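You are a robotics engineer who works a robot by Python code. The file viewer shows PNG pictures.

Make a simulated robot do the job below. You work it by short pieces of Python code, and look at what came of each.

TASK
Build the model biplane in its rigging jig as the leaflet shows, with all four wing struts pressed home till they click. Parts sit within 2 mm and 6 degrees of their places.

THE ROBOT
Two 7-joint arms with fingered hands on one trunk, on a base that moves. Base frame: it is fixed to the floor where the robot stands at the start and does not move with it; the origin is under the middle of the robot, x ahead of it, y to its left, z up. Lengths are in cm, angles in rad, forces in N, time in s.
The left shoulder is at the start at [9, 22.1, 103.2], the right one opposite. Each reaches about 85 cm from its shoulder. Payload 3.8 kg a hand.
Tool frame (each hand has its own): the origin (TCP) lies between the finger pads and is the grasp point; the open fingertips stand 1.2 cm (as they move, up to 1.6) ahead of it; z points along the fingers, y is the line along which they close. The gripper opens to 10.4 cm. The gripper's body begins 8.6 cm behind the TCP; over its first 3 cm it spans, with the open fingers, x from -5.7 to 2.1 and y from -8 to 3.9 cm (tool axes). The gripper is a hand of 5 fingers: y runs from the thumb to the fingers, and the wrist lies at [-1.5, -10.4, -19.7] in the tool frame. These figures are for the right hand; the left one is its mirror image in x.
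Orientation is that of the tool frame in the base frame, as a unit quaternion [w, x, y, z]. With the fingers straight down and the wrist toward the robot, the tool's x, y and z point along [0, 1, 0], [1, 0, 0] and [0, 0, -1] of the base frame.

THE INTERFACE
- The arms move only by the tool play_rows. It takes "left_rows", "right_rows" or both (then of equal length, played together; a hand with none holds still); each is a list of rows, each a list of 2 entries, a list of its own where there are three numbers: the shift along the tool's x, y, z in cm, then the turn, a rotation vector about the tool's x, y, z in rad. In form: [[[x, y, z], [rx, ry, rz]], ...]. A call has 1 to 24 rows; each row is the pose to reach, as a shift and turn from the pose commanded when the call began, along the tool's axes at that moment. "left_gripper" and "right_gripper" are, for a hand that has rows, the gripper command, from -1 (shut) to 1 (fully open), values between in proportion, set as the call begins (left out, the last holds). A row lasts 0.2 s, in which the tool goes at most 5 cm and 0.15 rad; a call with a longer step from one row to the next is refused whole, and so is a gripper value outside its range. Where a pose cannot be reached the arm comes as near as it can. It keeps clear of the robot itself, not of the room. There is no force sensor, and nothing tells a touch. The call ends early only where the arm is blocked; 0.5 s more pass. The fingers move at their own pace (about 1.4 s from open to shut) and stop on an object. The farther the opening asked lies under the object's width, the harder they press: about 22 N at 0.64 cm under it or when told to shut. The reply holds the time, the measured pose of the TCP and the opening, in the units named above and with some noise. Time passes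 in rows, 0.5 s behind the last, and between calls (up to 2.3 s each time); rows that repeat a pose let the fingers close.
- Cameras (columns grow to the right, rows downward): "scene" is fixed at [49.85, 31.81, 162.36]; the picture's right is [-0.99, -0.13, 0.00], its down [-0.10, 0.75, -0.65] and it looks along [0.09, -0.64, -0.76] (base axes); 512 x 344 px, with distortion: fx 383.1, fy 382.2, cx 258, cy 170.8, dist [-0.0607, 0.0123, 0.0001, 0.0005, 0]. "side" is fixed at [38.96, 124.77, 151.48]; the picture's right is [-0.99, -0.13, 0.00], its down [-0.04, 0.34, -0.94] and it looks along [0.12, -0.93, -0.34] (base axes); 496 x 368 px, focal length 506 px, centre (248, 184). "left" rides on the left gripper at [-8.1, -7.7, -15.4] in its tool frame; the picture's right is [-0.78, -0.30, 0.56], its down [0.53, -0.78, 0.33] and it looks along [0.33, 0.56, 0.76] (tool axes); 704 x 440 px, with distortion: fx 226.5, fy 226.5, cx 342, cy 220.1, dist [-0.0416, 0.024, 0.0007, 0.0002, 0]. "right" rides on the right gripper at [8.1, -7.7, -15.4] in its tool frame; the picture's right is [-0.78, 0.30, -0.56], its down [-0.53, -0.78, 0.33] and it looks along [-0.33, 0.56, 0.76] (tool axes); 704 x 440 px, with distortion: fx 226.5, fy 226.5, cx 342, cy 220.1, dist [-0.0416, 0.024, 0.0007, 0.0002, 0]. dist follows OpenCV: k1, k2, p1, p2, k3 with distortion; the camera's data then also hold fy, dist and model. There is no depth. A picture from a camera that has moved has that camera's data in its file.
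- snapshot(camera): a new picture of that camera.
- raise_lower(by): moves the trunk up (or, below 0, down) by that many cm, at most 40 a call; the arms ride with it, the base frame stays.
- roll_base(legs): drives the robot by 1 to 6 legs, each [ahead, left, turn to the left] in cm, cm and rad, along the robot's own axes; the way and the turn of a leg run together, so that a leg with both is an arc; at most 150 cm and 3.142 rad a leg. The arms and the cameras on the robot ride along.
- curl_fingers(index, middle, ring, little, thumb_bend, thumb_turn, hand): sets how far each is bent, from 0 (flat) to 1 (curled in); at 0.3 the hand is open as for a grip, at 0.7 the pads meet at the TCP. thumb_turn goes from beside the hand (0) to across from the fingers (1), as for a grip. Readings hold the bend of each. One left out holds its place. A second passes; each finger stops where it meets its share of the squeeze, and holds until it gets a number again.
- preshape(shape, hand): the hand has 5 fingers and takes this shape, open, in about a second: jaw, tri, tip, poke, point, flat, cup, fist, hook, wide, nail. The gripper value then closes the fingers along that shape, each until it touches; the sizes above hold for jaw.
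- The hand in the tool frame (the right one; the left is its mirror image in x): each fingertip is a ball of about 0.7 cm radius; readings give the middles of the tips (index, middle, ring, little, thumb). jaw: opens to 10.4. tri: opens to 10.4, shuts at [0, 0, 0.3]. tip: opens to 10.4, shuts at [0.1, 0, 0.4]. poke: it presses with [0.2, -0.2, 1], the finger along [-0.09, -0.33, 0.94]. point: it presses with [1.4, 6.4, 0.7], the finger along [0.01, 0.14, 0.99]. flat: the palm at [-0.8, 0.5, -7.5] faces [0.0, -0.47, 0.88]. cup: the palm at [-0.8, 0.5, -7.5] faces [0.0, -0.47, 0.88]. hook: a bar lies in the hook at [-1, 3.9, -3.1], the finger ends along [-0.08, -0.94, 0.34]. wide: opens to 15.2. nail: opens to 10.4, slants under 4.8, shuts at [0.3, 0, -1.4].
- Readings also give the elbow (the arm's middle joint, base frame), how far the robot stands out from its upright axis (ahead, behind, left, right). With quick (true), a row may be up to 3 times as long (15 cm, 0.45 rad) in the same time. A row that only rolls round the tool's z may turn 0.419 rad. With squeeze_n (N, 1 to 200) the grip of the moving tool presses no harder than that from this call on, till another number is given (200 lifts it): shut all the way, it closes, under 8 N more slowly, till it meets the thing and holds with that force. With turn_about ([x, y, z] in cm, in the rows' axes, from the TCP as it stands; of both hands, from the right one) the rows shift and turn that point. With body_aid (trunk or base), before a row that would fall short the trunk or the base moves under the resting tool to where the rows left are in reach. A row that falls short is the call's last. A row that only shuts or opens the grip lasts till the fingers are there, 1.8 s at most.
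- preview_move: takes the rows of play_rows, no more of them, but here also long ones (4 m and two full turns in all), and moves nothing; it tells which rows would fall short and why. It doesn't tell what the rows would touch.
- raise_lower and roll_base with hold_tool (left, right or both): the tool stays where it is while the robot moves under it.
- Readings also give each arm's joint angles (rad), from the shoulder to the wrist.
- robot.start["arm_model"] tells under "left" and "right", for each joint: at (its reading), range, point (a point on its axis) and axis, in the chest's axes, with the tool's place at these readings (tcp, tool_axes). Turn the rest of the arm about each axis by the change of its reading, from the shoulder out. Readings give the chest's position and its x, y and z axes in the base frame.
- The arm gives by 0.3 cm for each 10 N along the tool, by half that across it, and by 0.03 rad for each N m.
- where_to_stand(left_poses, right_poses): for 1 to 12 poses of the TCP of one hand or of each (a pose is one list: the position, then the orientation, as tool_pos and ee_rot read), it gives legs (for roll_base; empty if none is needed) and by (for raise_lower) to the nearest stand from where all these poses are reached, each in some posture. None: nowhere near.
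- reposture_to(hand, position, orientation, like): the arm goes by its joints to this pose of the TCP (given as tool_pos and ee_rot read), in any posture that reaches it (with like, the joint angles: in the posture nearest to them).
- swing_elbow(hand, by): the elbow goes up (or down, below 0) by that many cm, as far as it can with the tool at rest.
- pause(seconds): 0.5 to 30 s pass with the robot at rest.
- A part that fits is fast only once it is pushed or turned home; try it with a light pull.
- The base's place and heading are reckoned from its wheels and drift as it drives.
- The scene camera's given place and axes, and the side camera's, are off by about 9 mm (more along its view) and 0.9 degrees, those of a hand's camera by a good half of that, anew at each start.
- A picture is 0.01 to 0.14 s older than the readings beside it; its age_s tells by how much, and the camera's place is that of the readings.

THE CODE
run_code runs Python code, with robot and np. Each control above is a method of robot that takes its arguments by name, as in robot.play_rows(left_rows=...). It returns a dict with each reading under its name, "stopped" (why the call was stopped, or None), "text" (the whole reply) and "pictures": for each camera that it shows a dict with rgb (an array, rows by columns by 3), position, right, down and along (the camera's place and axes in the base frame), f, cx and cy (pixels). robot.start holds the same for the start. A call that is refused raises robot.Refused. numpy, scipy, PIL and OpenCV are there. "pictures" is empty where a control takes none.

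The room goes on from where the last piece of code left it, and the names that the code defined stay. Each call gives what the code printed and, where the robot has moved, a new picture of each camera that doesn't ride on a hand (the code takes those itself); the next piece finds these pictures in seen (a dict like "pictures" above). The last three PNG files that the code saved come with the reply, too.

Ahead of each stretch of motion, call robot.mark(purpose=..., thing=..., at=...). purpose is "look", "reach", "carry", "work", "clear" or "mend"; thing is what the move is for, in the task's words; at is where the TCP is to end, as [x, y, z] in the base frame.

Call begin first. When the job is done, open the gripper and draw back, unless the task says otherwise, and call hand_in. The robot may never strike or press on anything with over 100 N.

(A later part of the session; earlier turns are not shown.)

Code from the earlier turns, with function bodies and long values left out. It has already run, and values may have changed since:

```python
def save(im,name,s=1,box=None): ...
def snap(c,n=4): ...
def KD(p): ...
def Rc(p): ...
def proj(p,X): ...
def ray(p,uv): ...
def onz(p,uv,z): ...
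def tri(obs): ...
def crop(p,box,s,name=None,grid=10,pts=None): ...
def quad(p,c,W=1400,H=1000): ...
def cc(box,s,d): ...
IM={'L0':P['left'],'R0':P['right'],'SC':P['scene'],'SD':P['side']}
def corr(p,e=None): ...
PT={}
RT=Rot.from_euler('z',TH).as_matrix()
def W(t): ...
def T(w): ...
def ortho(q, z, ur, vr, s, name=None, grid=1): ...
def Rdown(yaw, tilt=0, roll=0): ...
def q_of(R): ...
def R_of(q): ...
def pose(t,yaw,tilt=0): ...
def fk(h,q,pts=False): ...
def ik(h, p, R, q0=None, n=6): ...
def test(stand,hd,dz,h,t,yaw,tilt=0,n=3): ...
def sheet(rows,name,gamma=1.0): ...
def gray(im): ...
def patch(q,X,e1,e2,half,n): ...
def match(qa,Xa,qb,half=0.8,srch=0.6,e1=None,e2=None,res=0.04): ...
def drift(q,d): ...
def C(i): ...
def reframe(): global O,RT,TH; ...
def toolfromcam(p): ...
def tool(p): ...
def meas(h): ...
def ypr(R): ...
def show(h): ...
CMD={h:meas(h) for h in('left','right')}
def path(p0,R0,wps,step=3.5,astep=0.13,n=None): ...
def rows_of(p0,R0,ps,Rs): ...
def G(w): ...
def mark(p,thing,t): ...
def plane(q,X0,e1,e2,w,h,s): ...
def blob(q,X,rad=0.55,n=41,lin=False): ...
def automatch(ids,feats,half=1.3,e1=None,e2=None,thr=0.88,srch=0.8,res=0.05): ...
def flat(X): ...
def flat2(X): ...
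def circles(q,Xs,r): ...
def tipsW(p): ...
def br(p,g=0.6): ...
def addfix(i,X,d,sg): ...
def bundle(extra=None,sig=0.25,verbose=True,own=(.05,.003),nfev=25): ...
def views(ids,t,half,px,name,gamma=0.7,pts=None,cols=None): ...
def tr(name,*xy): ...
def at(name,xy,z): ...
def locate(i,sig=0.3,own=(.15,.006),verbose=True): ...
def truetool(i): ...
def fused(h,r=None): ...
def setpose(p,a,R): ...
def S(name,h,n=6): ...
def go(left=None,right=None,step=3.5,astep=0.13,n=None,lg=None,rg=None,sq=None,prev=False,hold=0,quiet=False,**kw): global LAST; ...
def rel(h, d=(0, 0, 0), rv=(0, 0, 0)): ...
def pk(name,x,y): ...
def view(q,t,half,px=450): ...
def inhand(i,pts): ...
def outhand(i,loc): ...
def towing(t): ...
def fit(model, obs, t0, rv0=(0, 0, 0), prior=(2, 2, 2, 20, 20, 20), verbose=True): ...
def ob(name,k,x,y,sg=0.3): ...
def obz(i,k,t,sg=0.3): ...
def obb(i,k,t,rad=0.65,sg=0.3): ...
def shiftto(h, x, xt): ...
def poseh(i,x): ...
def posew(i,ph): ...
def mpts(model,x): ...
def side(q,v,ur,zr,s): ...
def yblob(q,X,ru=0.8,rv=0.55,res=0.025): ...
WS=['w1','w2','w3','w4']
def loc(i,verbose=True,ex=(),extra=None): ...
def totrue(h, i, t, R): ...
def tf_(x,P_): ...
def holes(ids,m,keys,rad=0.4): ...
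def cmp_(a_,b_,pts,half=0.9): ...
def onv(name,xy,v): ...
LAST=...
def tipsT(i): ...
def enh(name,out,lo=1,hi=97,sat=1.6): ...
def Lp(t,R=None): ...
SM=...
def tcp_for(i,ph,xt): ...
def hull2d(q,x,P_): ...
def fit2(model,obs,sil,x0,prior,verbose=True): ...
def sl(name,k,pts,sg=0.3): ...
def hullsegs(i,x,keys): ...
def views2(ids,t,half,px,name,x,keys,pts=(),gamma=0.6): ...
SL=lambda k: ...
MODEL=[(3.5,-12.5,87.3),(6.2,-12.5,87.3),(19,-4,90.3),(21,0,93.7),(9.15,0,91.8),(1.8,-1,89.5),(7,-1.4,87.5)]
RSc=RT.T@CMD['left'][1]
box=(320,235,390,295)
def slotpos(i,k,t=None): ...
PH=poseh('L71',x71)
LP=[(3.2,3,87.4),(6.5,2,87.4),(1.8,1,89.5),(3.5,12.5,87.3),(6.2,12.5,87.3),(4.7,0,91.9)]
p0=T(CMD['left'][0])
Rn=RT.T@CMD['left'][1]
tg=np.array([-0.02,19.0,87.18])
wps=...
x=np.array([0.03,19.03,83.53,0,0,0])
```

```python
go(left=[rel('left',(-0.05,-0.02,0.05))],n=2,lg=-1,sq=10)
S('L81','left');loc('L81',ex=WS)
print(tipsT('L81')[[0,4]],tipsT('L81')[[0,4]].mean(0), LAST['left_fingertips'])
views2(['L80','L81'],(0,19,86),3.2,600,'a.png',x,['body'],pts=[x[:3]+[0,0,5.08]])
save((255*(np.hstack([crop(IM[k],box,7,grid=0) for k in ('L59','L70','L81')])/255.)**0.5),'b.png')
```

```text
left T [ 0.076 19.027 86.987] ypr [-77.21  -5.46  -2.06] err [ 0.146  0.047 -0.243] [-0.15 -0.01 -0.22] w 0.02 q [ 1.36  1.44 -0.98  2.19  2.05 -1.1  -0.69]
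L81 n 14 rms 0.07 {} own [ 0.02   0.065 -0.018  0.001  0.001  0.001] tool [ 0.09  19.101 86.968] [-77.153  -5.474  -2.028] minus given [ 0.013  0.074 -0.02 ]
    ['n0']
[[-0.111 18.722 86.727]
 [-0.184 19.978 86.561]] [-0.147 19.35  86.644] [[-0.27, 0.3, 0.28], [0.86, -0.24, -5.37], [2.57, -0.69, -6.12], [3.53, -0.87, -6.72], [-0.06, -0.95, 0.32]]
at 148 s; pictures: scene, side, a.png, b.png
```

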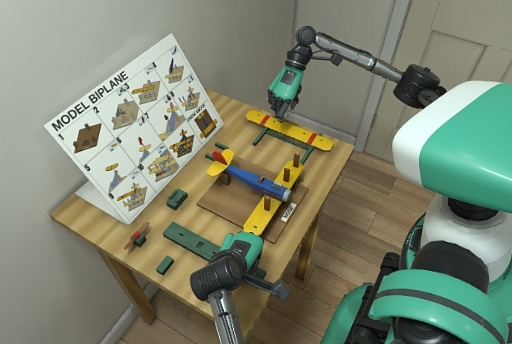

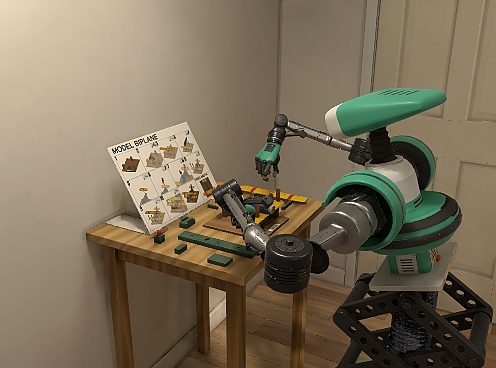

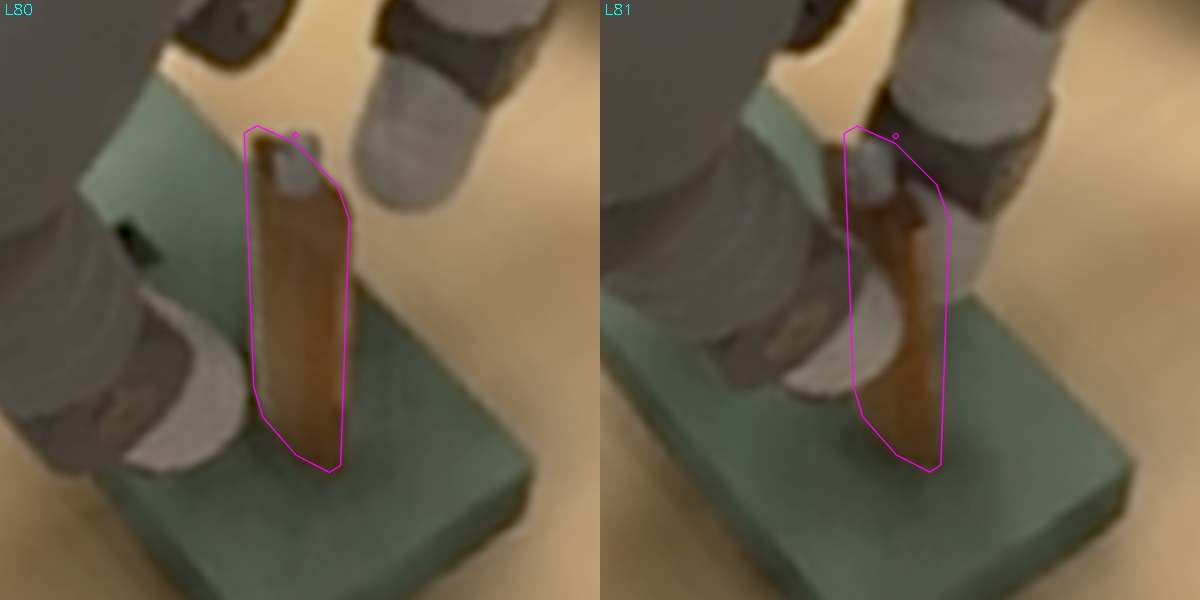

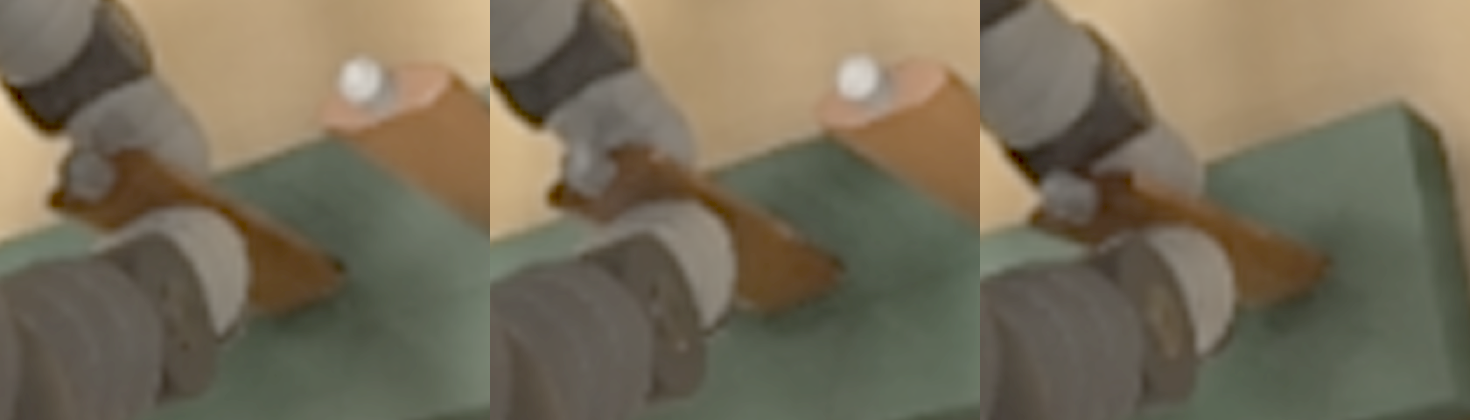

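```python
x=np.array([0.02,19.03,83.6,-4.5,0,0]); PH10=poseh('L81',x); print(PH10[0])
p0=T(CMD['left'][0])
tgt=Lp((4.7,10.55,93.1),RSc)
mark('carry','wing strut',(4.7,10.5,90.9))
go(left=[(p0+[0,0.05,1.5],RSc)],n=3)
w2=[(p0+[0.2,-0.4,5.4],RSc),((2.8,13.8,93.8),RSc),tgt]
if go(left=w2,prev=True):
    go(left=w2,lg=-1,sq=22)
S('L82','left');S('R82','right')
loc('L82',ex=WS);loc('R82',ex=WS)
x=posew('L82',PH10);print(x,LAST['left_fingertips'])
print(slotpos('L82','w1',(4.65,10.48,87.47)))
views2(['L82','R82'],x[:3]+[0,0,1.6],2.9,760,'b.png',x,['body','ten'],pts=[SL('w1'),tf_(x,[SM['pin']])],gamma=0.5)
views(['L82','R82'],x[:3]+[0,0,1.6],2.9,760,'a.png',gamma=0.5)
save((255*(np.hstack([crop(IM[k],box,10,grid=0) for k in ('L71','L82')])/255.)**0.5),'c.png')
```

```text
[ 0.035 -0.268  3.358]
left T [ 0.028 19.027 88.566] ypr [-77.2   -5.44  -2.06] err [ 0.098 -0.003 -0.164] [-0.13  0.   -0.21] w 0.02 q [ 1.39  1.44 -0.96  2.19  2.07 -1.14 -0.66]
6 every row is in reach
left T [ 4.577 10.585 92.865] ypr [-77.14  -5.35  -2.21] err [-0.003  0.065 -0.235] [-0.08  0.17 -0.15] w 0.02 q [ 1.6   1.04 -1.03  2.03  1.9  -1.23 -0.38]
L82 n 8 rms 0.04 {} own [-0.012  0.037 -0.017  0.001  0.001 -0.001] tool [ 4.618 10.634 92.879] [-77.16   -5.329  -2.101] minus given [0.041 0.049 0.015]
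    ['n0', 'n1']
R82 n 21 rms 0.13 {} own [-0.02   0.057  0.031 -0.001 -0.     0.   ] tool [ 15.14  -25.77   88.433] [89.936  0.113 -0.398] minus given [ 0.022 -0.013 -0.045]
    ['u1', 'u2']
[ 4.543 10.57  89.511 -4.374  0.104 -0.01 ] [[-0.26, 0.47, 0.56], [0.85, -0.27, -5.91], [2.47, -0.4, -6.58], [3.71, -0.62, -7.04], [-0.03, -0.8, 0.23]]
None
at 151 s; pictures: scene, side, b.png, a.png, c.png
```

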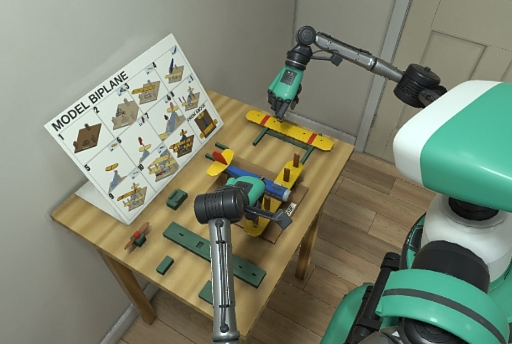

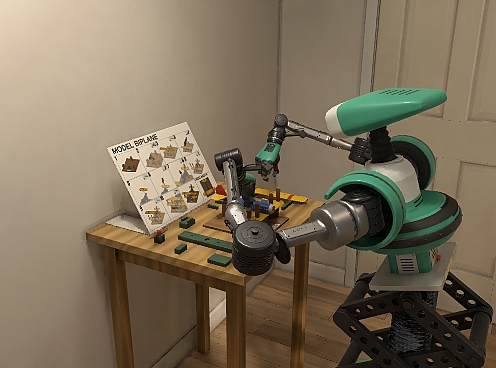

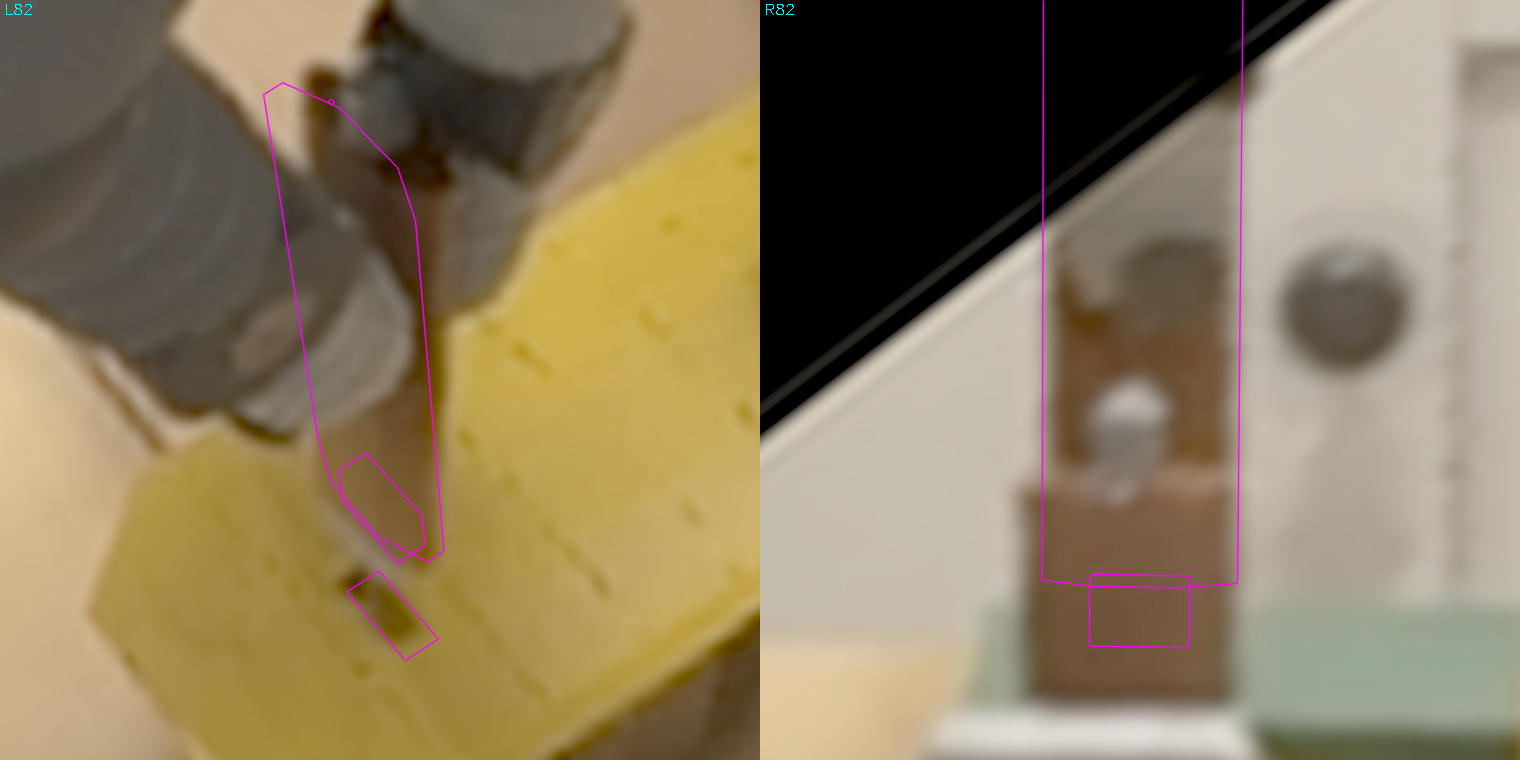

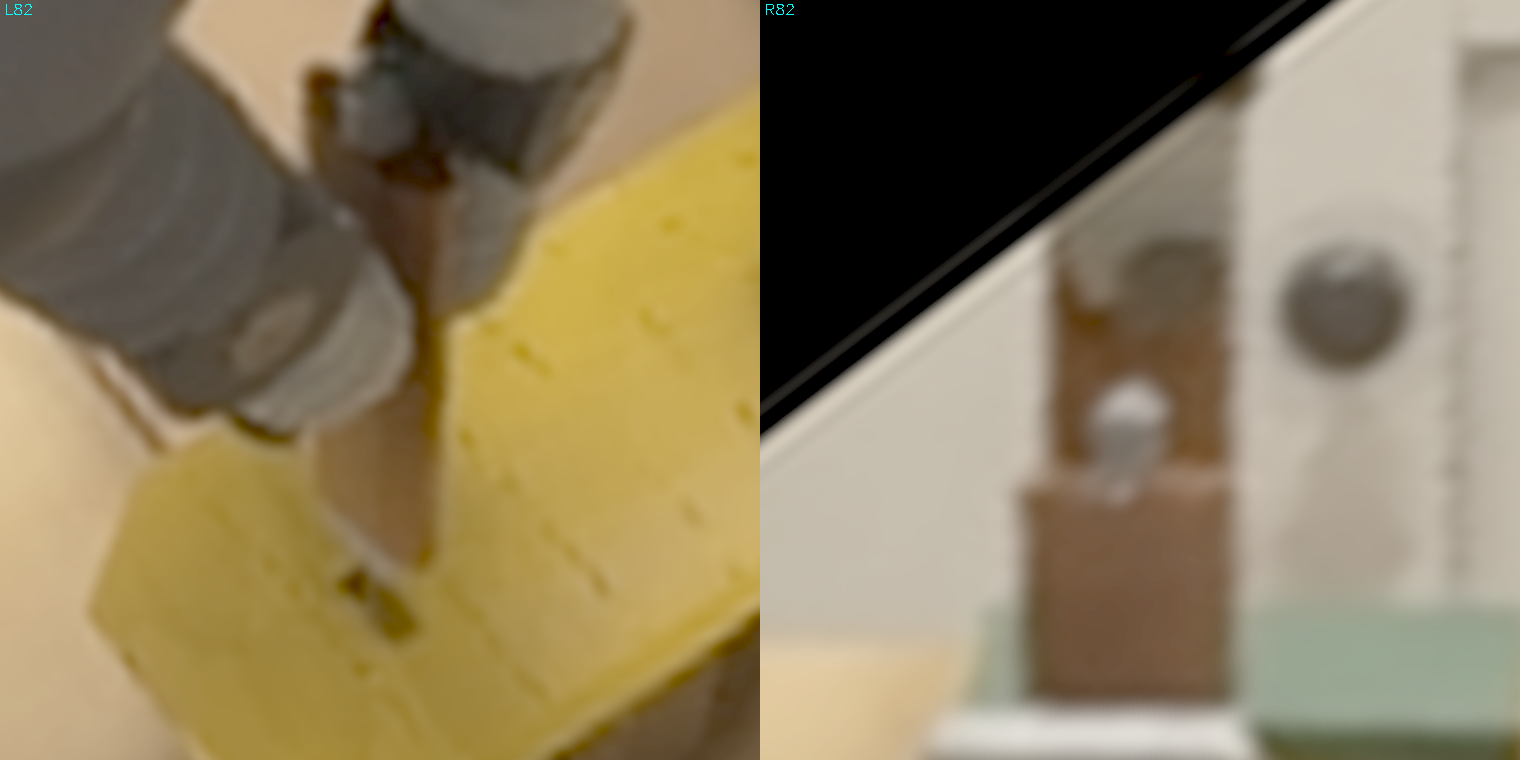

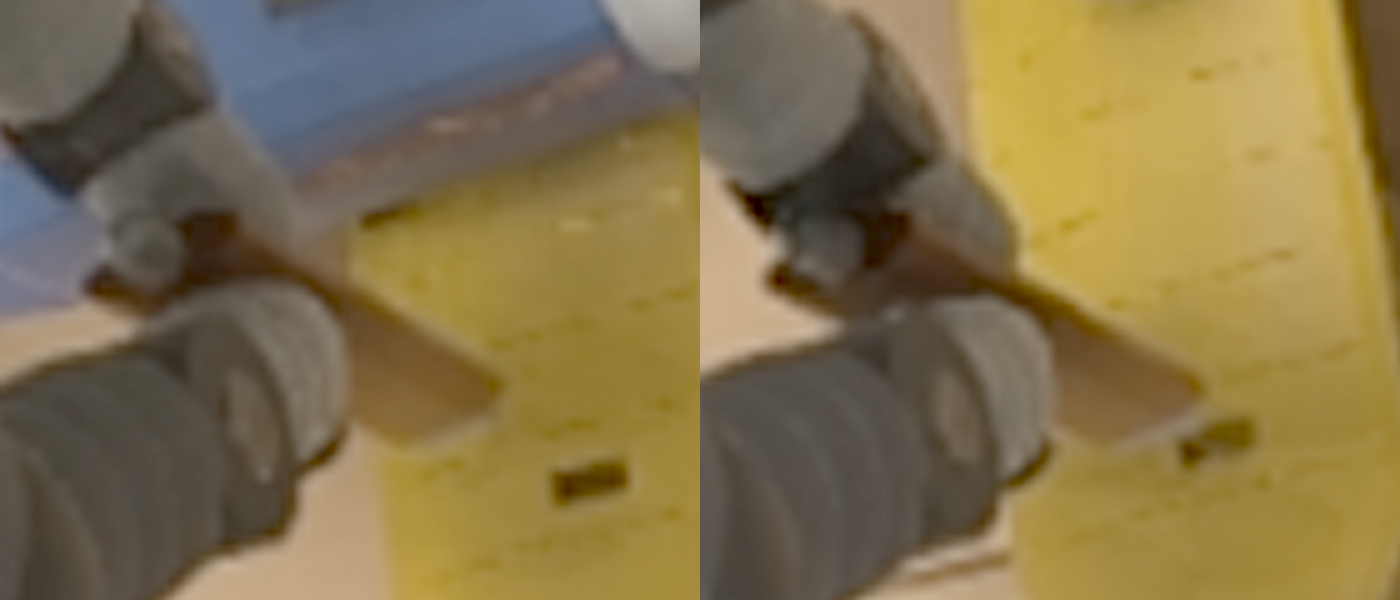

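```python
views(['L82','R82'],x[:3]+[0,0,1.6],2.9,760,'a.png',gamma=0.5)
sil=[sl('a.png','body',[(304,90),(306,140),(320,66),(312,450),(447,340),(443,430),(436,545),(418,571),(453,185)]),
     sl('a.png','body',[(1049,290),(1050,440),(1236,300),(1235,440)],0.35)]
x0=np.array([4.56,10.6,89.39,0,0,0])
x82=fit2(SM,[],sil,x0,(.2,.2,.06,3,3,3))
print(poseh('L82',x82)[0])
print(at('a.png',(380,608),87.47))
w1n=at('a.png',(380,608),87.47)
PT['w1']=W(w1n)
views2(['L82','R82'],x[:3]+[0,0,1.6],2.9,760,'b.png',x82,['body','ten'],pts=[SL('w1'),tf_(x82,[SM['pin']])],gamma=0.5)
views(['L82'],(4.7,7,90),5,760,'c.png',gamma=0.6,pts=[(4.73,4.99,92.5)]+hullsegs('L82',np.array([4.73,4.99,87.47,0,0,0]),['body']))
```

```text
body le [ 0.1 -0.  -0.  -0.1 -0.1 -0.  -0.1  0.   0.1] body ri [-0.2 -0.3 -0.4 -0.3] 
pose [ 4.554 10.643 89.404  1.394  0.635 -0.074] sd [0.033 0.024 0.045 0.462 0.762 0.932]
[ 0.066 -0.346  3.458]
[ 4.629 10.506 87.47 ]
at 151 s; pictures: a.png, b.png, c.png
```

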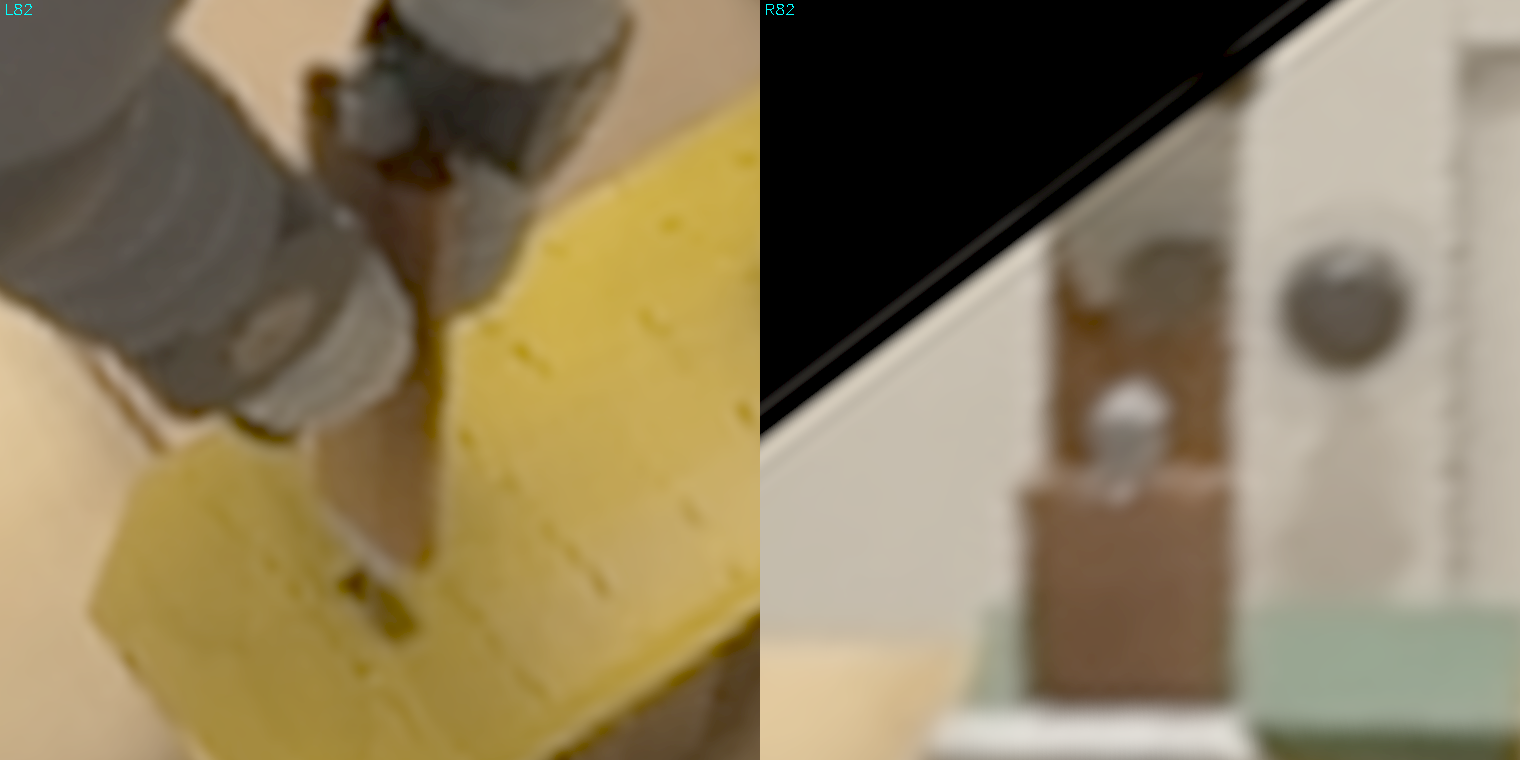

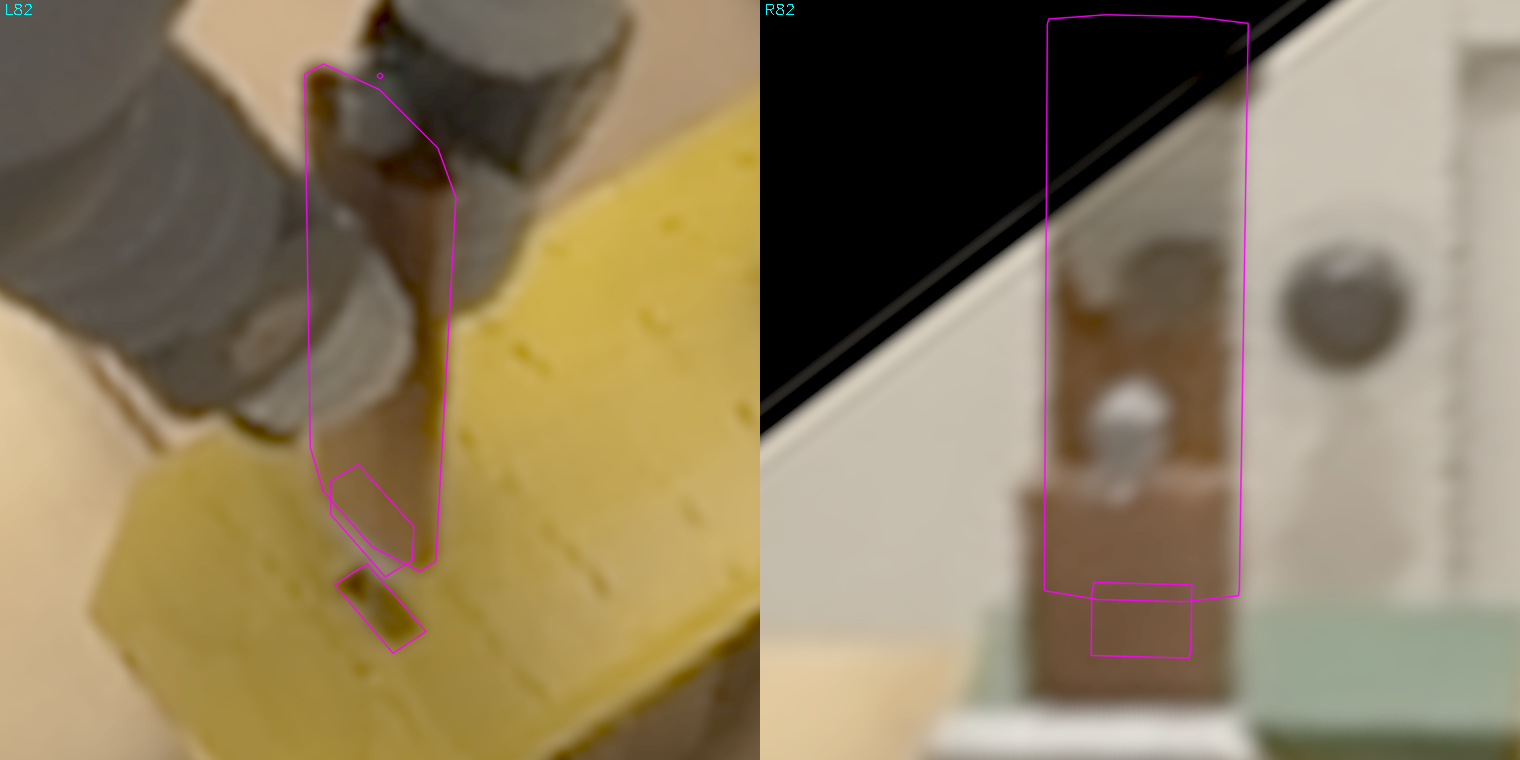

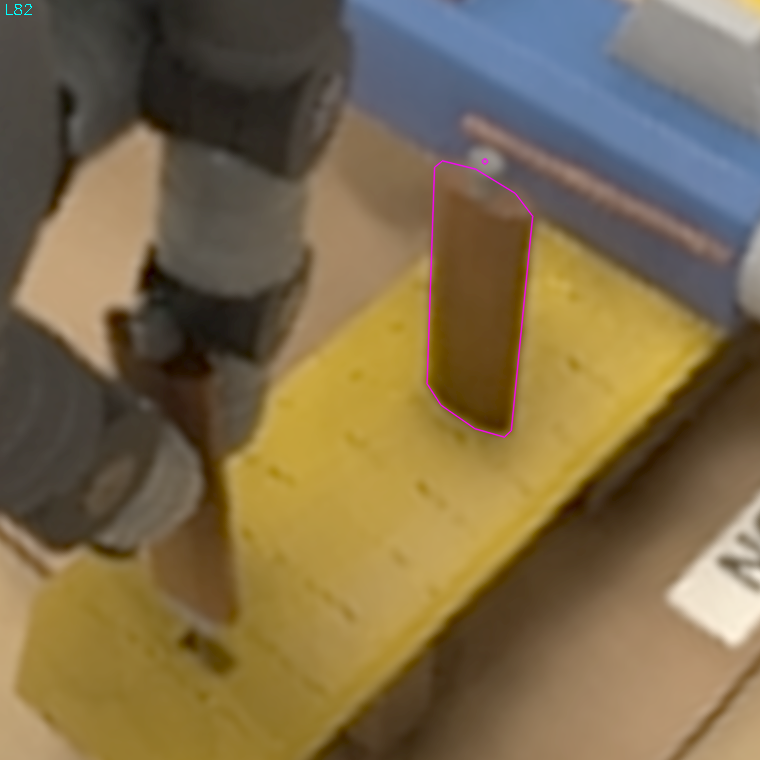

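```python
PH=poseh('L82',x82)
xt=[4.635,10.44,88.2,0.3,0.2,0.4]
wp=shiftto('left',x82,xt);print(wp[0]-T(CMD['left'][0]))
go(left=[wp],n=3)
S('L83','left');S('R83','right')
loc('L83',ex=WS);loc('R83',ex=WS)
x=posew('L83',PH);print(x)
LP2=[(1.8,1,89.5),(3.5,12.5,87.3),(4.7,0,91.9),(4.7,5,92.3),(4.2,5.1,87.5),(3.0,1.5,87.4)]
cmp_('L82','L83',LP2)
views2(['L83','R83'],x[:3]+[0,0,0.5],2.5,600,'a.png',x,['body','ten'],pts=[SL('w1')],gamma=0.5)
save((255*(np.hstack([crop(IM[k],box,7,grid=0) for k in ('L62','L82','L83')])/255.)**0.5),'b.png')
```

```text
[ 0.053 -0.132 -1.202]
left T [ 4.783 10.53  91.66 ] ypr [-76.73  -6.5   -1.84] err [ 0.15   0.142 -0.238] [-0.02 -0.02 -0.19] w 0.02 q [ 1.56  1.06 -1.03  2.04  1.88 -1.19 -0.4 ]
L83 n 8 rms 0.04 {} own [-0.024  0.018 -0.022  0.     0.002 -0.   ] tool [ 4.831 10.558 91.7  ] [-76.696  -6.536  -1.749] minus given [0.047 0.028 0.04 ]
    ['n0']
R83 n 19 rms 0.14 {} own [-0.021  0.055  0.03  -0.001 -0.     0.   ] tool [ 15.139 -25.766  88.422] [89.925  0.113 -0.383] minus given [ 0.019 -0.013 -0.045]
    ['u1', 'u2']
[ 4.804 10.5   88.225  0.295  0.026  0.427]
L82 L83 (1.8, 1, 89.5) [-0.     0.032] 0.99
L82 L83 (3.5, 12.5, 87.3) [-0.039  0.001] 0.96
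L82 L83 (4.7, 0, 91.9) [-0.034 -0.01 ] 0.99
L82 L83 (4.2, 5.1, 87.5) [0.009 0.012] 0.99
L82 L83 (3.0, 1.5, 87.4) [-0.009 -0.03 ] 0.99
at 152 s; pictures: scene, side, a.png, b.png
```

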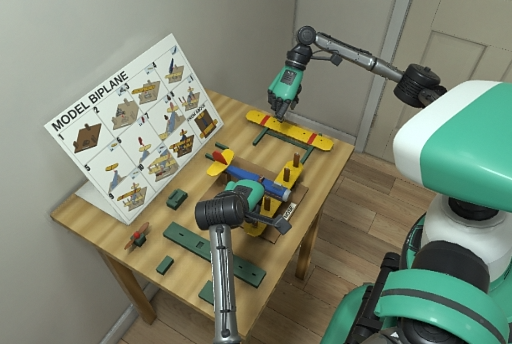

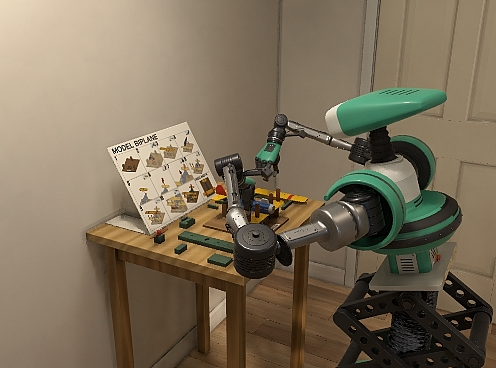

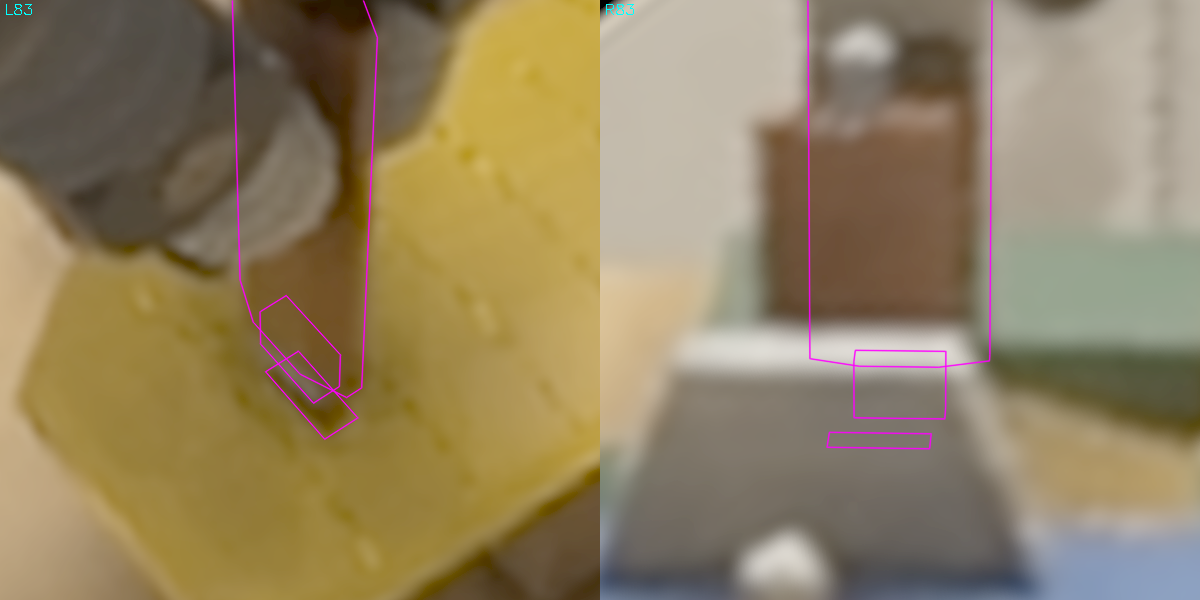

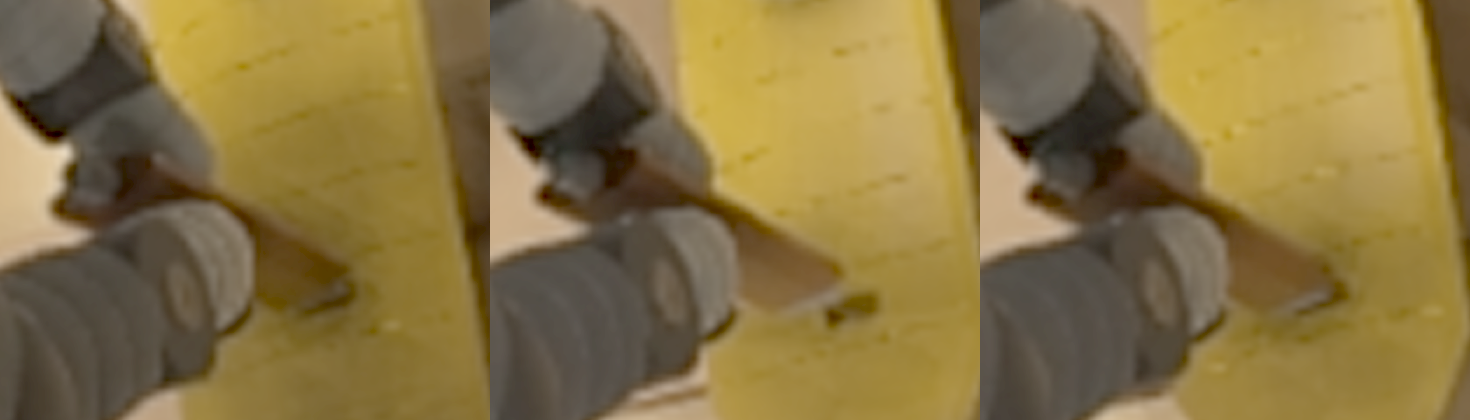

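```python
go(left=[rel('left',(-0.12,0.0,-0.22))],n=1)
S('L84','left')
loc('L84',ex=WS)
x=posew('L84',PH);print(x)
cmp_('L82','L84',LP2)
views2(['L84'],x[:3]+[0,0,0.5],2.5,600,'a.png',x,['body','ten'],pts=[SL('w1')],gamma=0.5)
save((255*(np.hstack([crop(IM[k],box,7,grid=0) for k in ('L74','L83','L84')])/255.)**0.5),'b.png')
```

```text
left T [ 4.64  10.533 91.463] ypr [-76.67  -6.53  -1.85] err [ 0.127  0.146 -0.214] [-0.06 -0.02 -0.12] w 0.02 q [ 1.55  1.07 -1.03  2.05  1.88 -1.18 -0.39]
L84 n 9 rms 0.05 {} own [ 0.009  0.013 -0.044  0.     0.001 -0.002] tool [ 4.642 10.571 91.499] [-76.706  -6.532  -1.737] minus given [0.002 0.038 0.035]
    ['n0', 'n1']
[ 4.616 10.513 88.024  0.302  0.015  0.419]
L82 L84 (1.8, 1, 89.5) [-0.002  0.066] 0.99
L82 L84 (3.5, 12.5, 87.3) [-0.063 -0.006] 0.91
L82 L84 (4.7, 0, 91.9) [-0.009 -0.018] 0.98
L82 L84 (4.2, 5.1, 87.5) [0.026 0.003] 0.99
L82 L84 (3.0, 1.5, 87.4) [-0.006 -0.009] 0.99
at 152 s; pictures: scene, side, a.png, b.png
```

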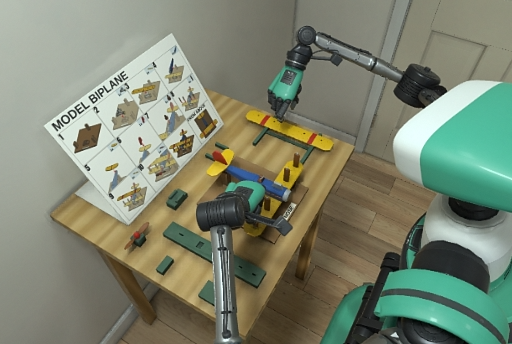

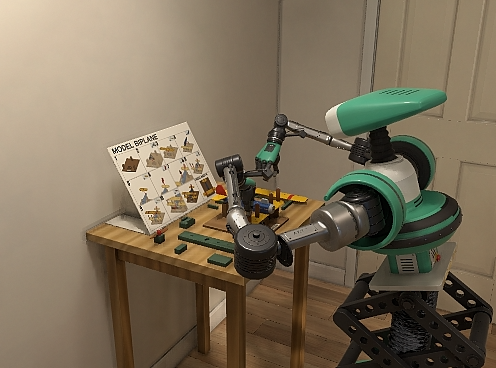

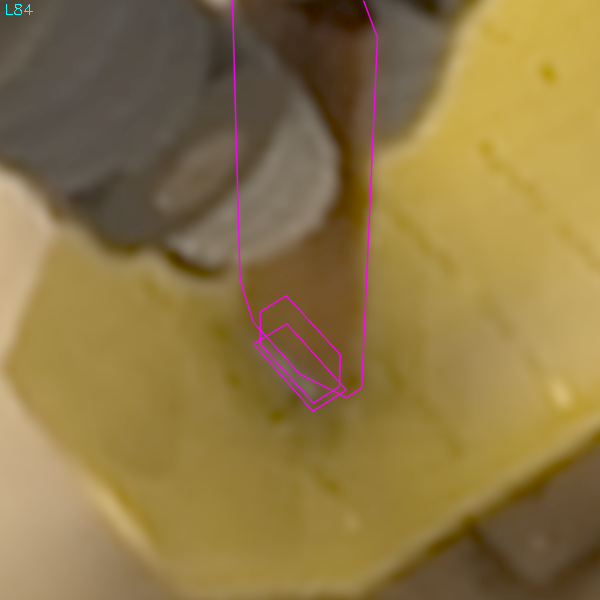

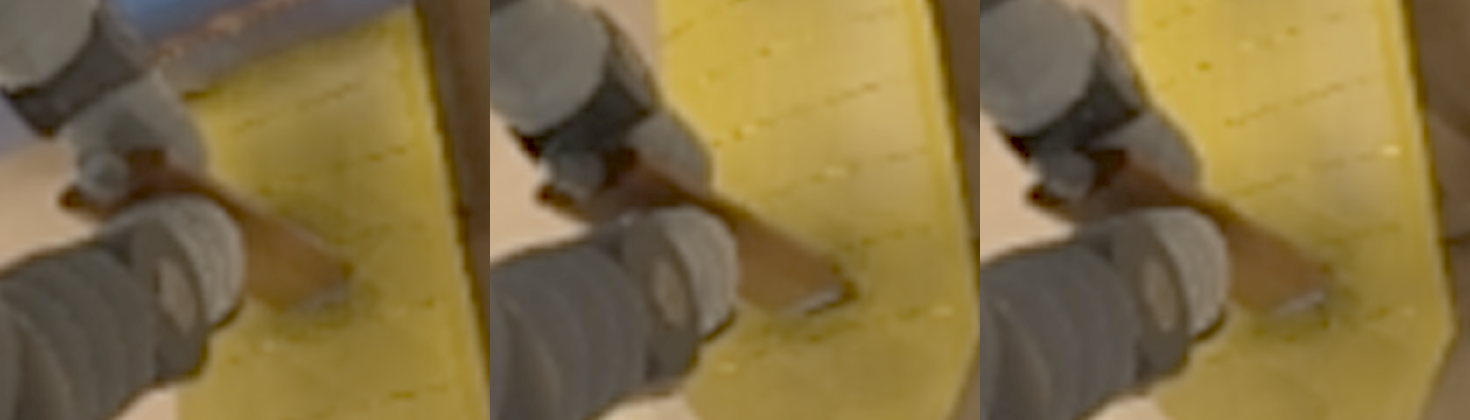

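```python
mark('work','wing strut',(4.7,10.55,90.7))
go(left=[rel('left',(0.01,-0.01,-0.38))],n=2)
S('L85','left');S('R85','right')
loc('L85',ex=WS);loc('R85',ex=WS)
x=posew('L85',PH);print(x)
cmp_('L84','L85',LP2);cmp_('R83','R85',MODEL)
save((255*(np.hstack([crop(IM[k],box,7,grid=0) for k in ('L75','L84','L85')])/255.)**0.5),'b.png')
```

```text
left T [ 4.674 10.458 91.24 ] ypr [-76.72  -6.54  -1.67] err [ 0.151  0.08  -0.057] [-0.03 -0.19 -0.16] w 0.02 q [ 1.55  1.07 -1.03  2.05  1.87 -1.18 -0.4 ]
L85 n 8 rms 0.06 {} own [ 0.02   0.016 -0.046  0.     0.001  0.   ] tool [ 4.656 10.502 91.261] [-76.691  -6.555  -1.636] minus given [-0.018  0.044  0.021]
    ['n0', 'n1']
R85 n 20 rms 0.12 {} own [-0.016  0.049  0.025 -0.001 -0.    -0.   ] tool [ 15.117 -25.773  88.427] [89.932  0.112 -0.39 ] minus given [ 0.018 -0.011 -0.037]
    ['u1', 'u2']
[ 4.636 10.444 87.786  0.302 -0.087  0.446]
L84 L85 (1.8, 1, 89.5) [ 0.22 -0.31] 0.99
L84 L85 (3.5, 12.5, 87.3) [-0.045  0.038] 0.97
L84 L85 (4.7, 0, 91.9) [ 0.332 -0.265] 0.99
L84 L85 (4.2, 5.1, 87.5) [ 0.042 -0.012] 0.98
L84 L85 (3.0, 1.5, 87.4) [ 0.116 -0.285] 0.99
R83 R85 (21, 0, 93.7) [0.099 0.134] 1.0
R83 R85 (1.8, -1, 89.5) [0.046 0.075] 0.95
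at 153 s; pictures: scene, side, b.png
```

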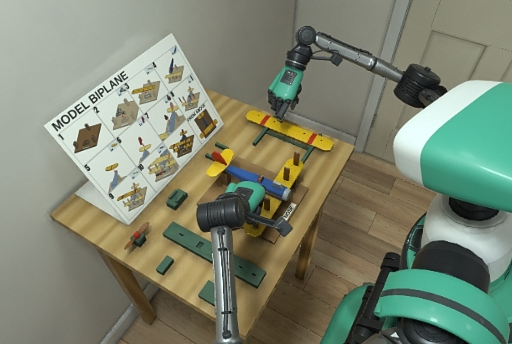

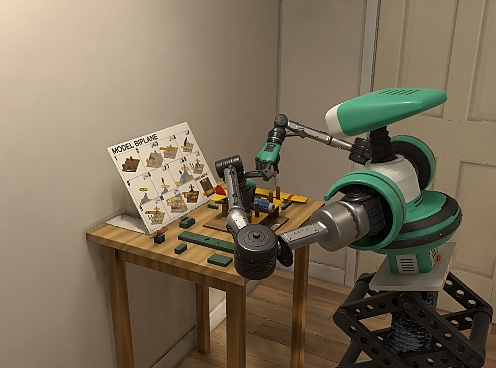

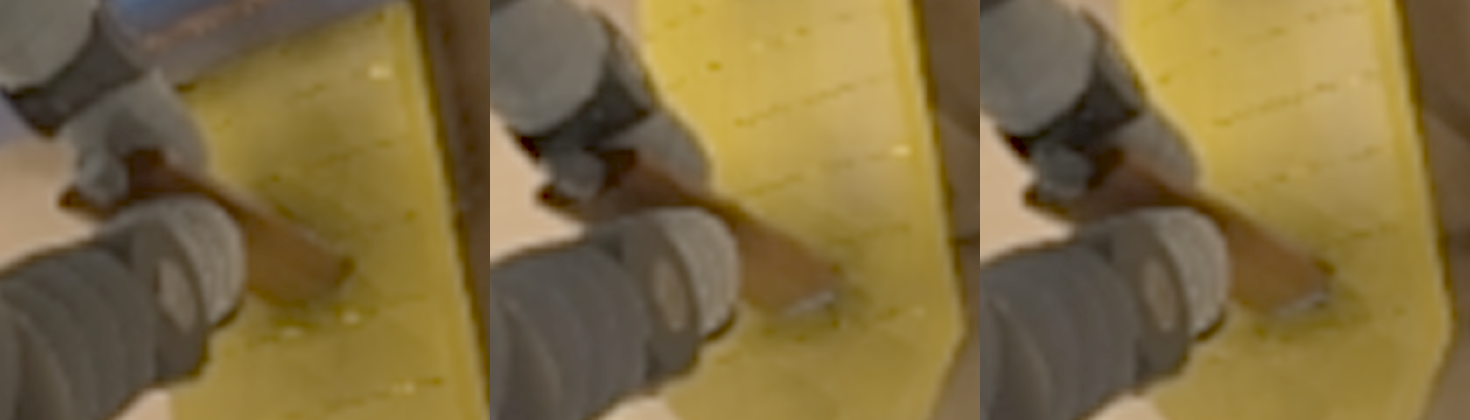

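```python
views2(['L83','L84','L85'],(4.63,10.5,87.6),1.3,500,'a.png',x,[],pts=[SL('w1')],gamma=0.6)
views(['L83','L84','L85'],(4.63,10.5,87.6),1.3,500,'b.png',gamma=0.6)
views(['R83','R85'],(4.7,-3,88),10,750,'c.png',gamma=0.6)
```

```text
at 153 s; pictures: a.png, b.png, c.png
```

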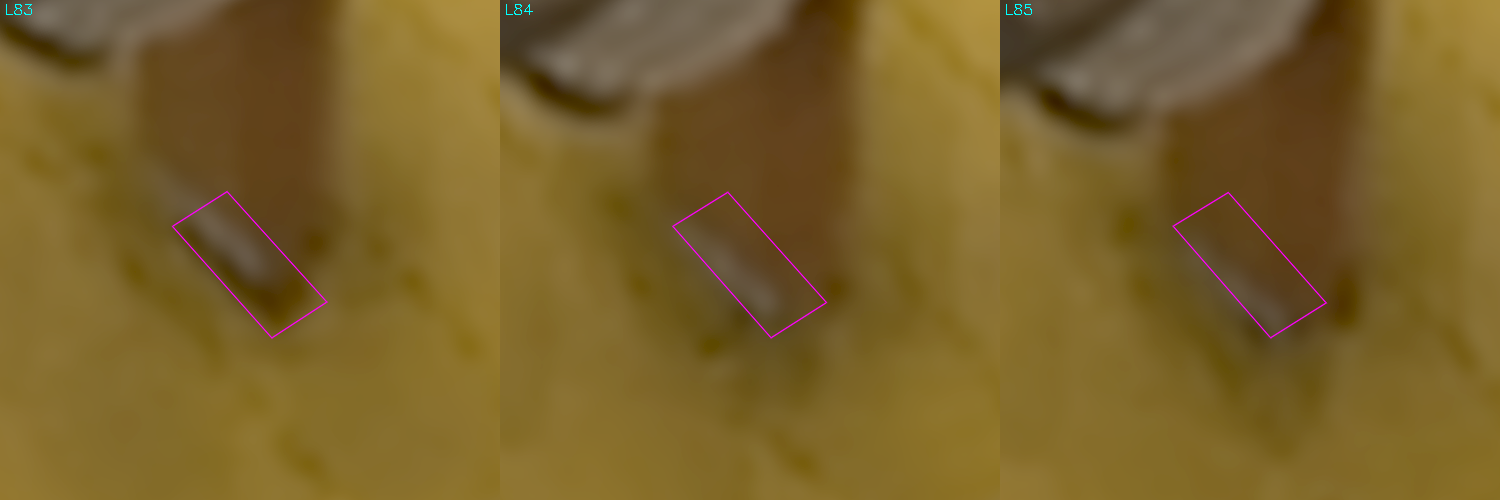

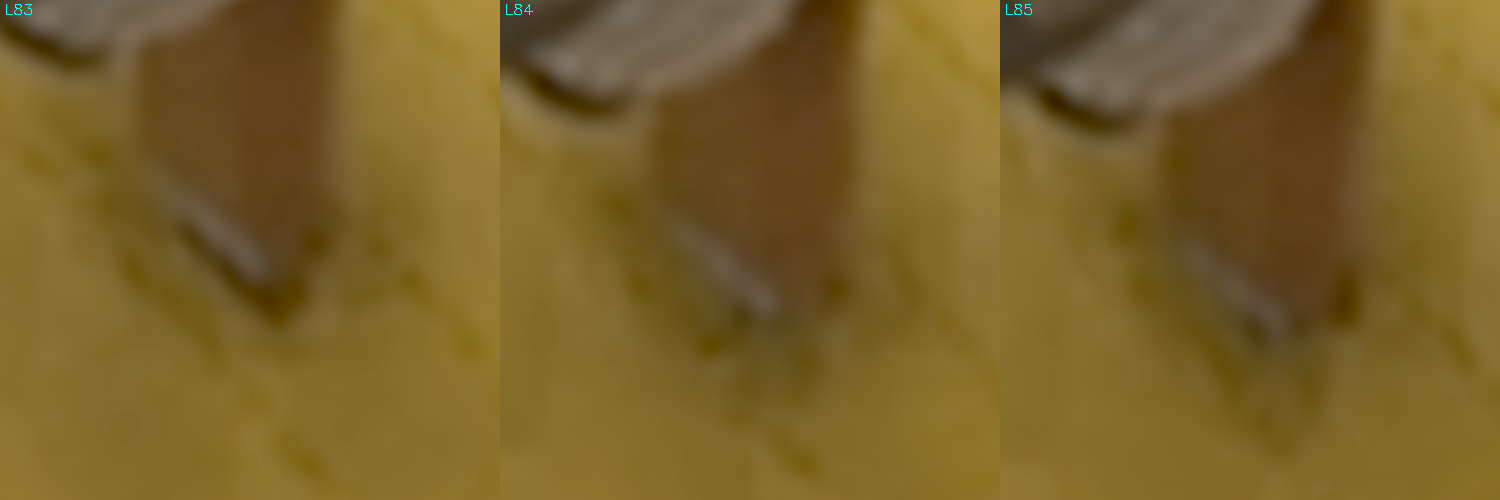

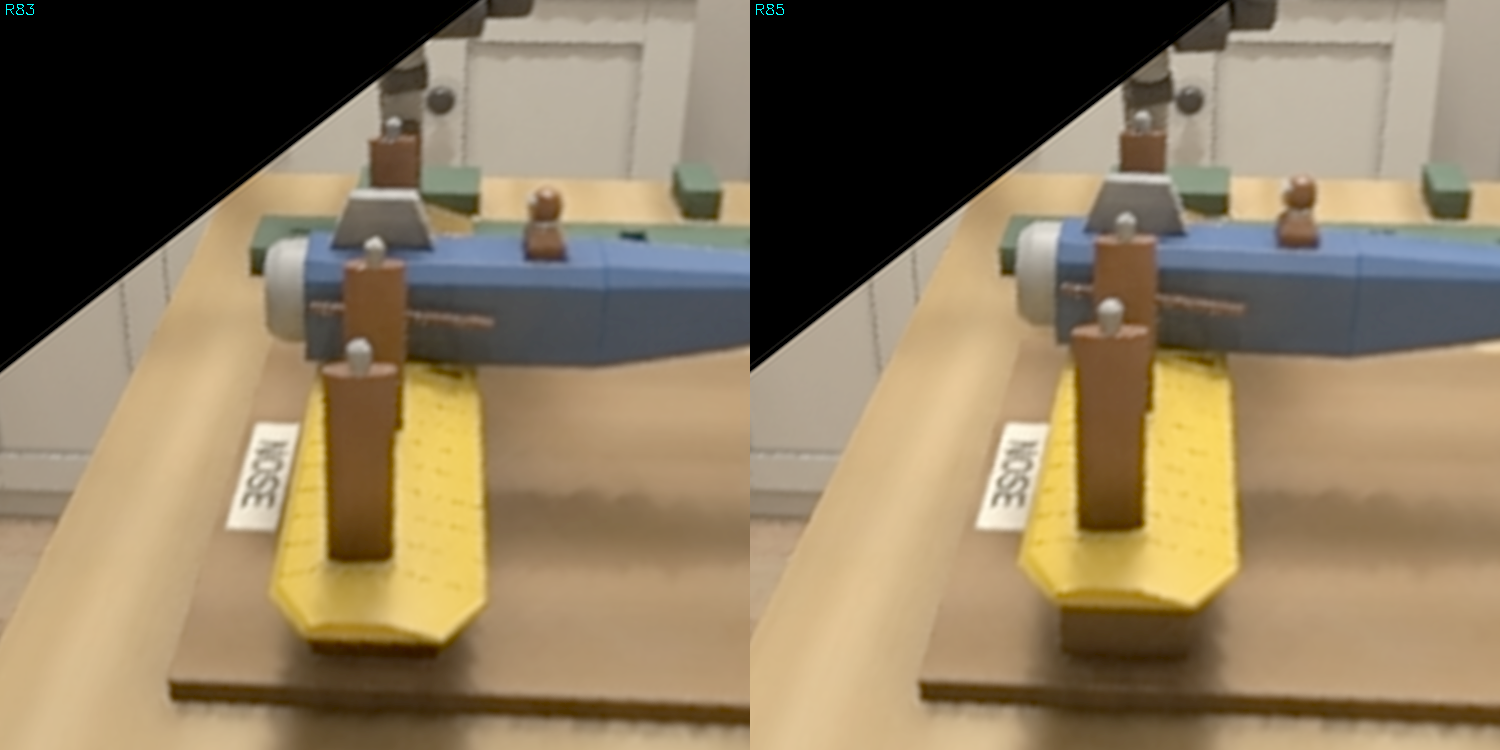

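```python
mark('mend','wing strut',(4.66,10.56,91.5))
go(left=[rel('left',(0.0,0.02,0.36))],n=3)
S('L86','left');S('R86','right')
loc('L86',ex=WS);loc('R86',ex=WS)
x=posew('L86',PH);print(x)
cmp_('L84','L86',LP2);cmp_('R83','R86',MODEL)
views(['L84','L85','L86'],(4.63,10.5,87.6),1.3,500,'b.png',gamma=0.6)
views(['R83','R86'],(4.7,-3,88),10,750,'c.png',gamma=0.6)
```

```text
left T [ 4.686 10.476 91.389] ypr [-76.74  -6.48  -1.81] err [ 0.163  0.078 -0.269] [ 0.   -0.04 -0.2 ] w 0.02 q [ 1.55  1.07 -1.03  2.05  1.88 -1.18 -0.39]
L86 n 8 rms 0.03 {} own [-0.004  0.014 -0.028  0.     0.001 -0.   ] tool [ 4.7   10.508 91.414] [-76.723  -6.495  -1.755] minus given [0.014 0.032 0.026]
    ['n0']
R86 n 20 rms 0.14 {} own [-0.022  0.055  0.03  -0.001 -0.     0.   ] tool [ 15.14  -25.767  88.427] [89.929  0.103 -0.384] minus given [ 0.018 -0.01  -0.044]
    ['u1', 'u2']
[ 4.672 10.452 87.939  0.334  0.041  0.4  ]
L84 L86 (1.8, 1, 89.5) [-0.002 -0.005] 1.0
L84 L86 (3.5, 12.5, 87.3) [0.017 0.005] 0.97
L84 L86 (4.7, 0, 91.9) [-0.001 -0.001] 1.0
L84 L86 (4.7, 5, 92.3) [-0.008 -0.007] 0.97
L84 L86 (4.2, 5.1, 87.5) [-0.004 -0.004] 1.0
L84 L86 (3.0, 1.5, 87.4) [-0.003 -0.004] 1.0
R83 R86 (3.5, -12.5, 87.3) [0.006 0.001] 1.0
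R83 R86 (6.2, -12.5, 87.3) [-0.001  0.003] 1.0
R83 R86 (19, -4, 90.3) [-0.005 -0.029] 1.0
R83 R86 (21, 0, 93.7) [0.016 0.03 ] 1.0
R83 R86 (9.15, 0, 91.8) [ 0.003 -0.012] 1.0
R83 R86 (1.8, -1, 89.5) [-0.003 -0.008] 1.0
R83 R86 (7, -1.4, 87.5) [0.002 0.006] 0.99
at 154 s; pictures: scene, side, b.png, c.png
```

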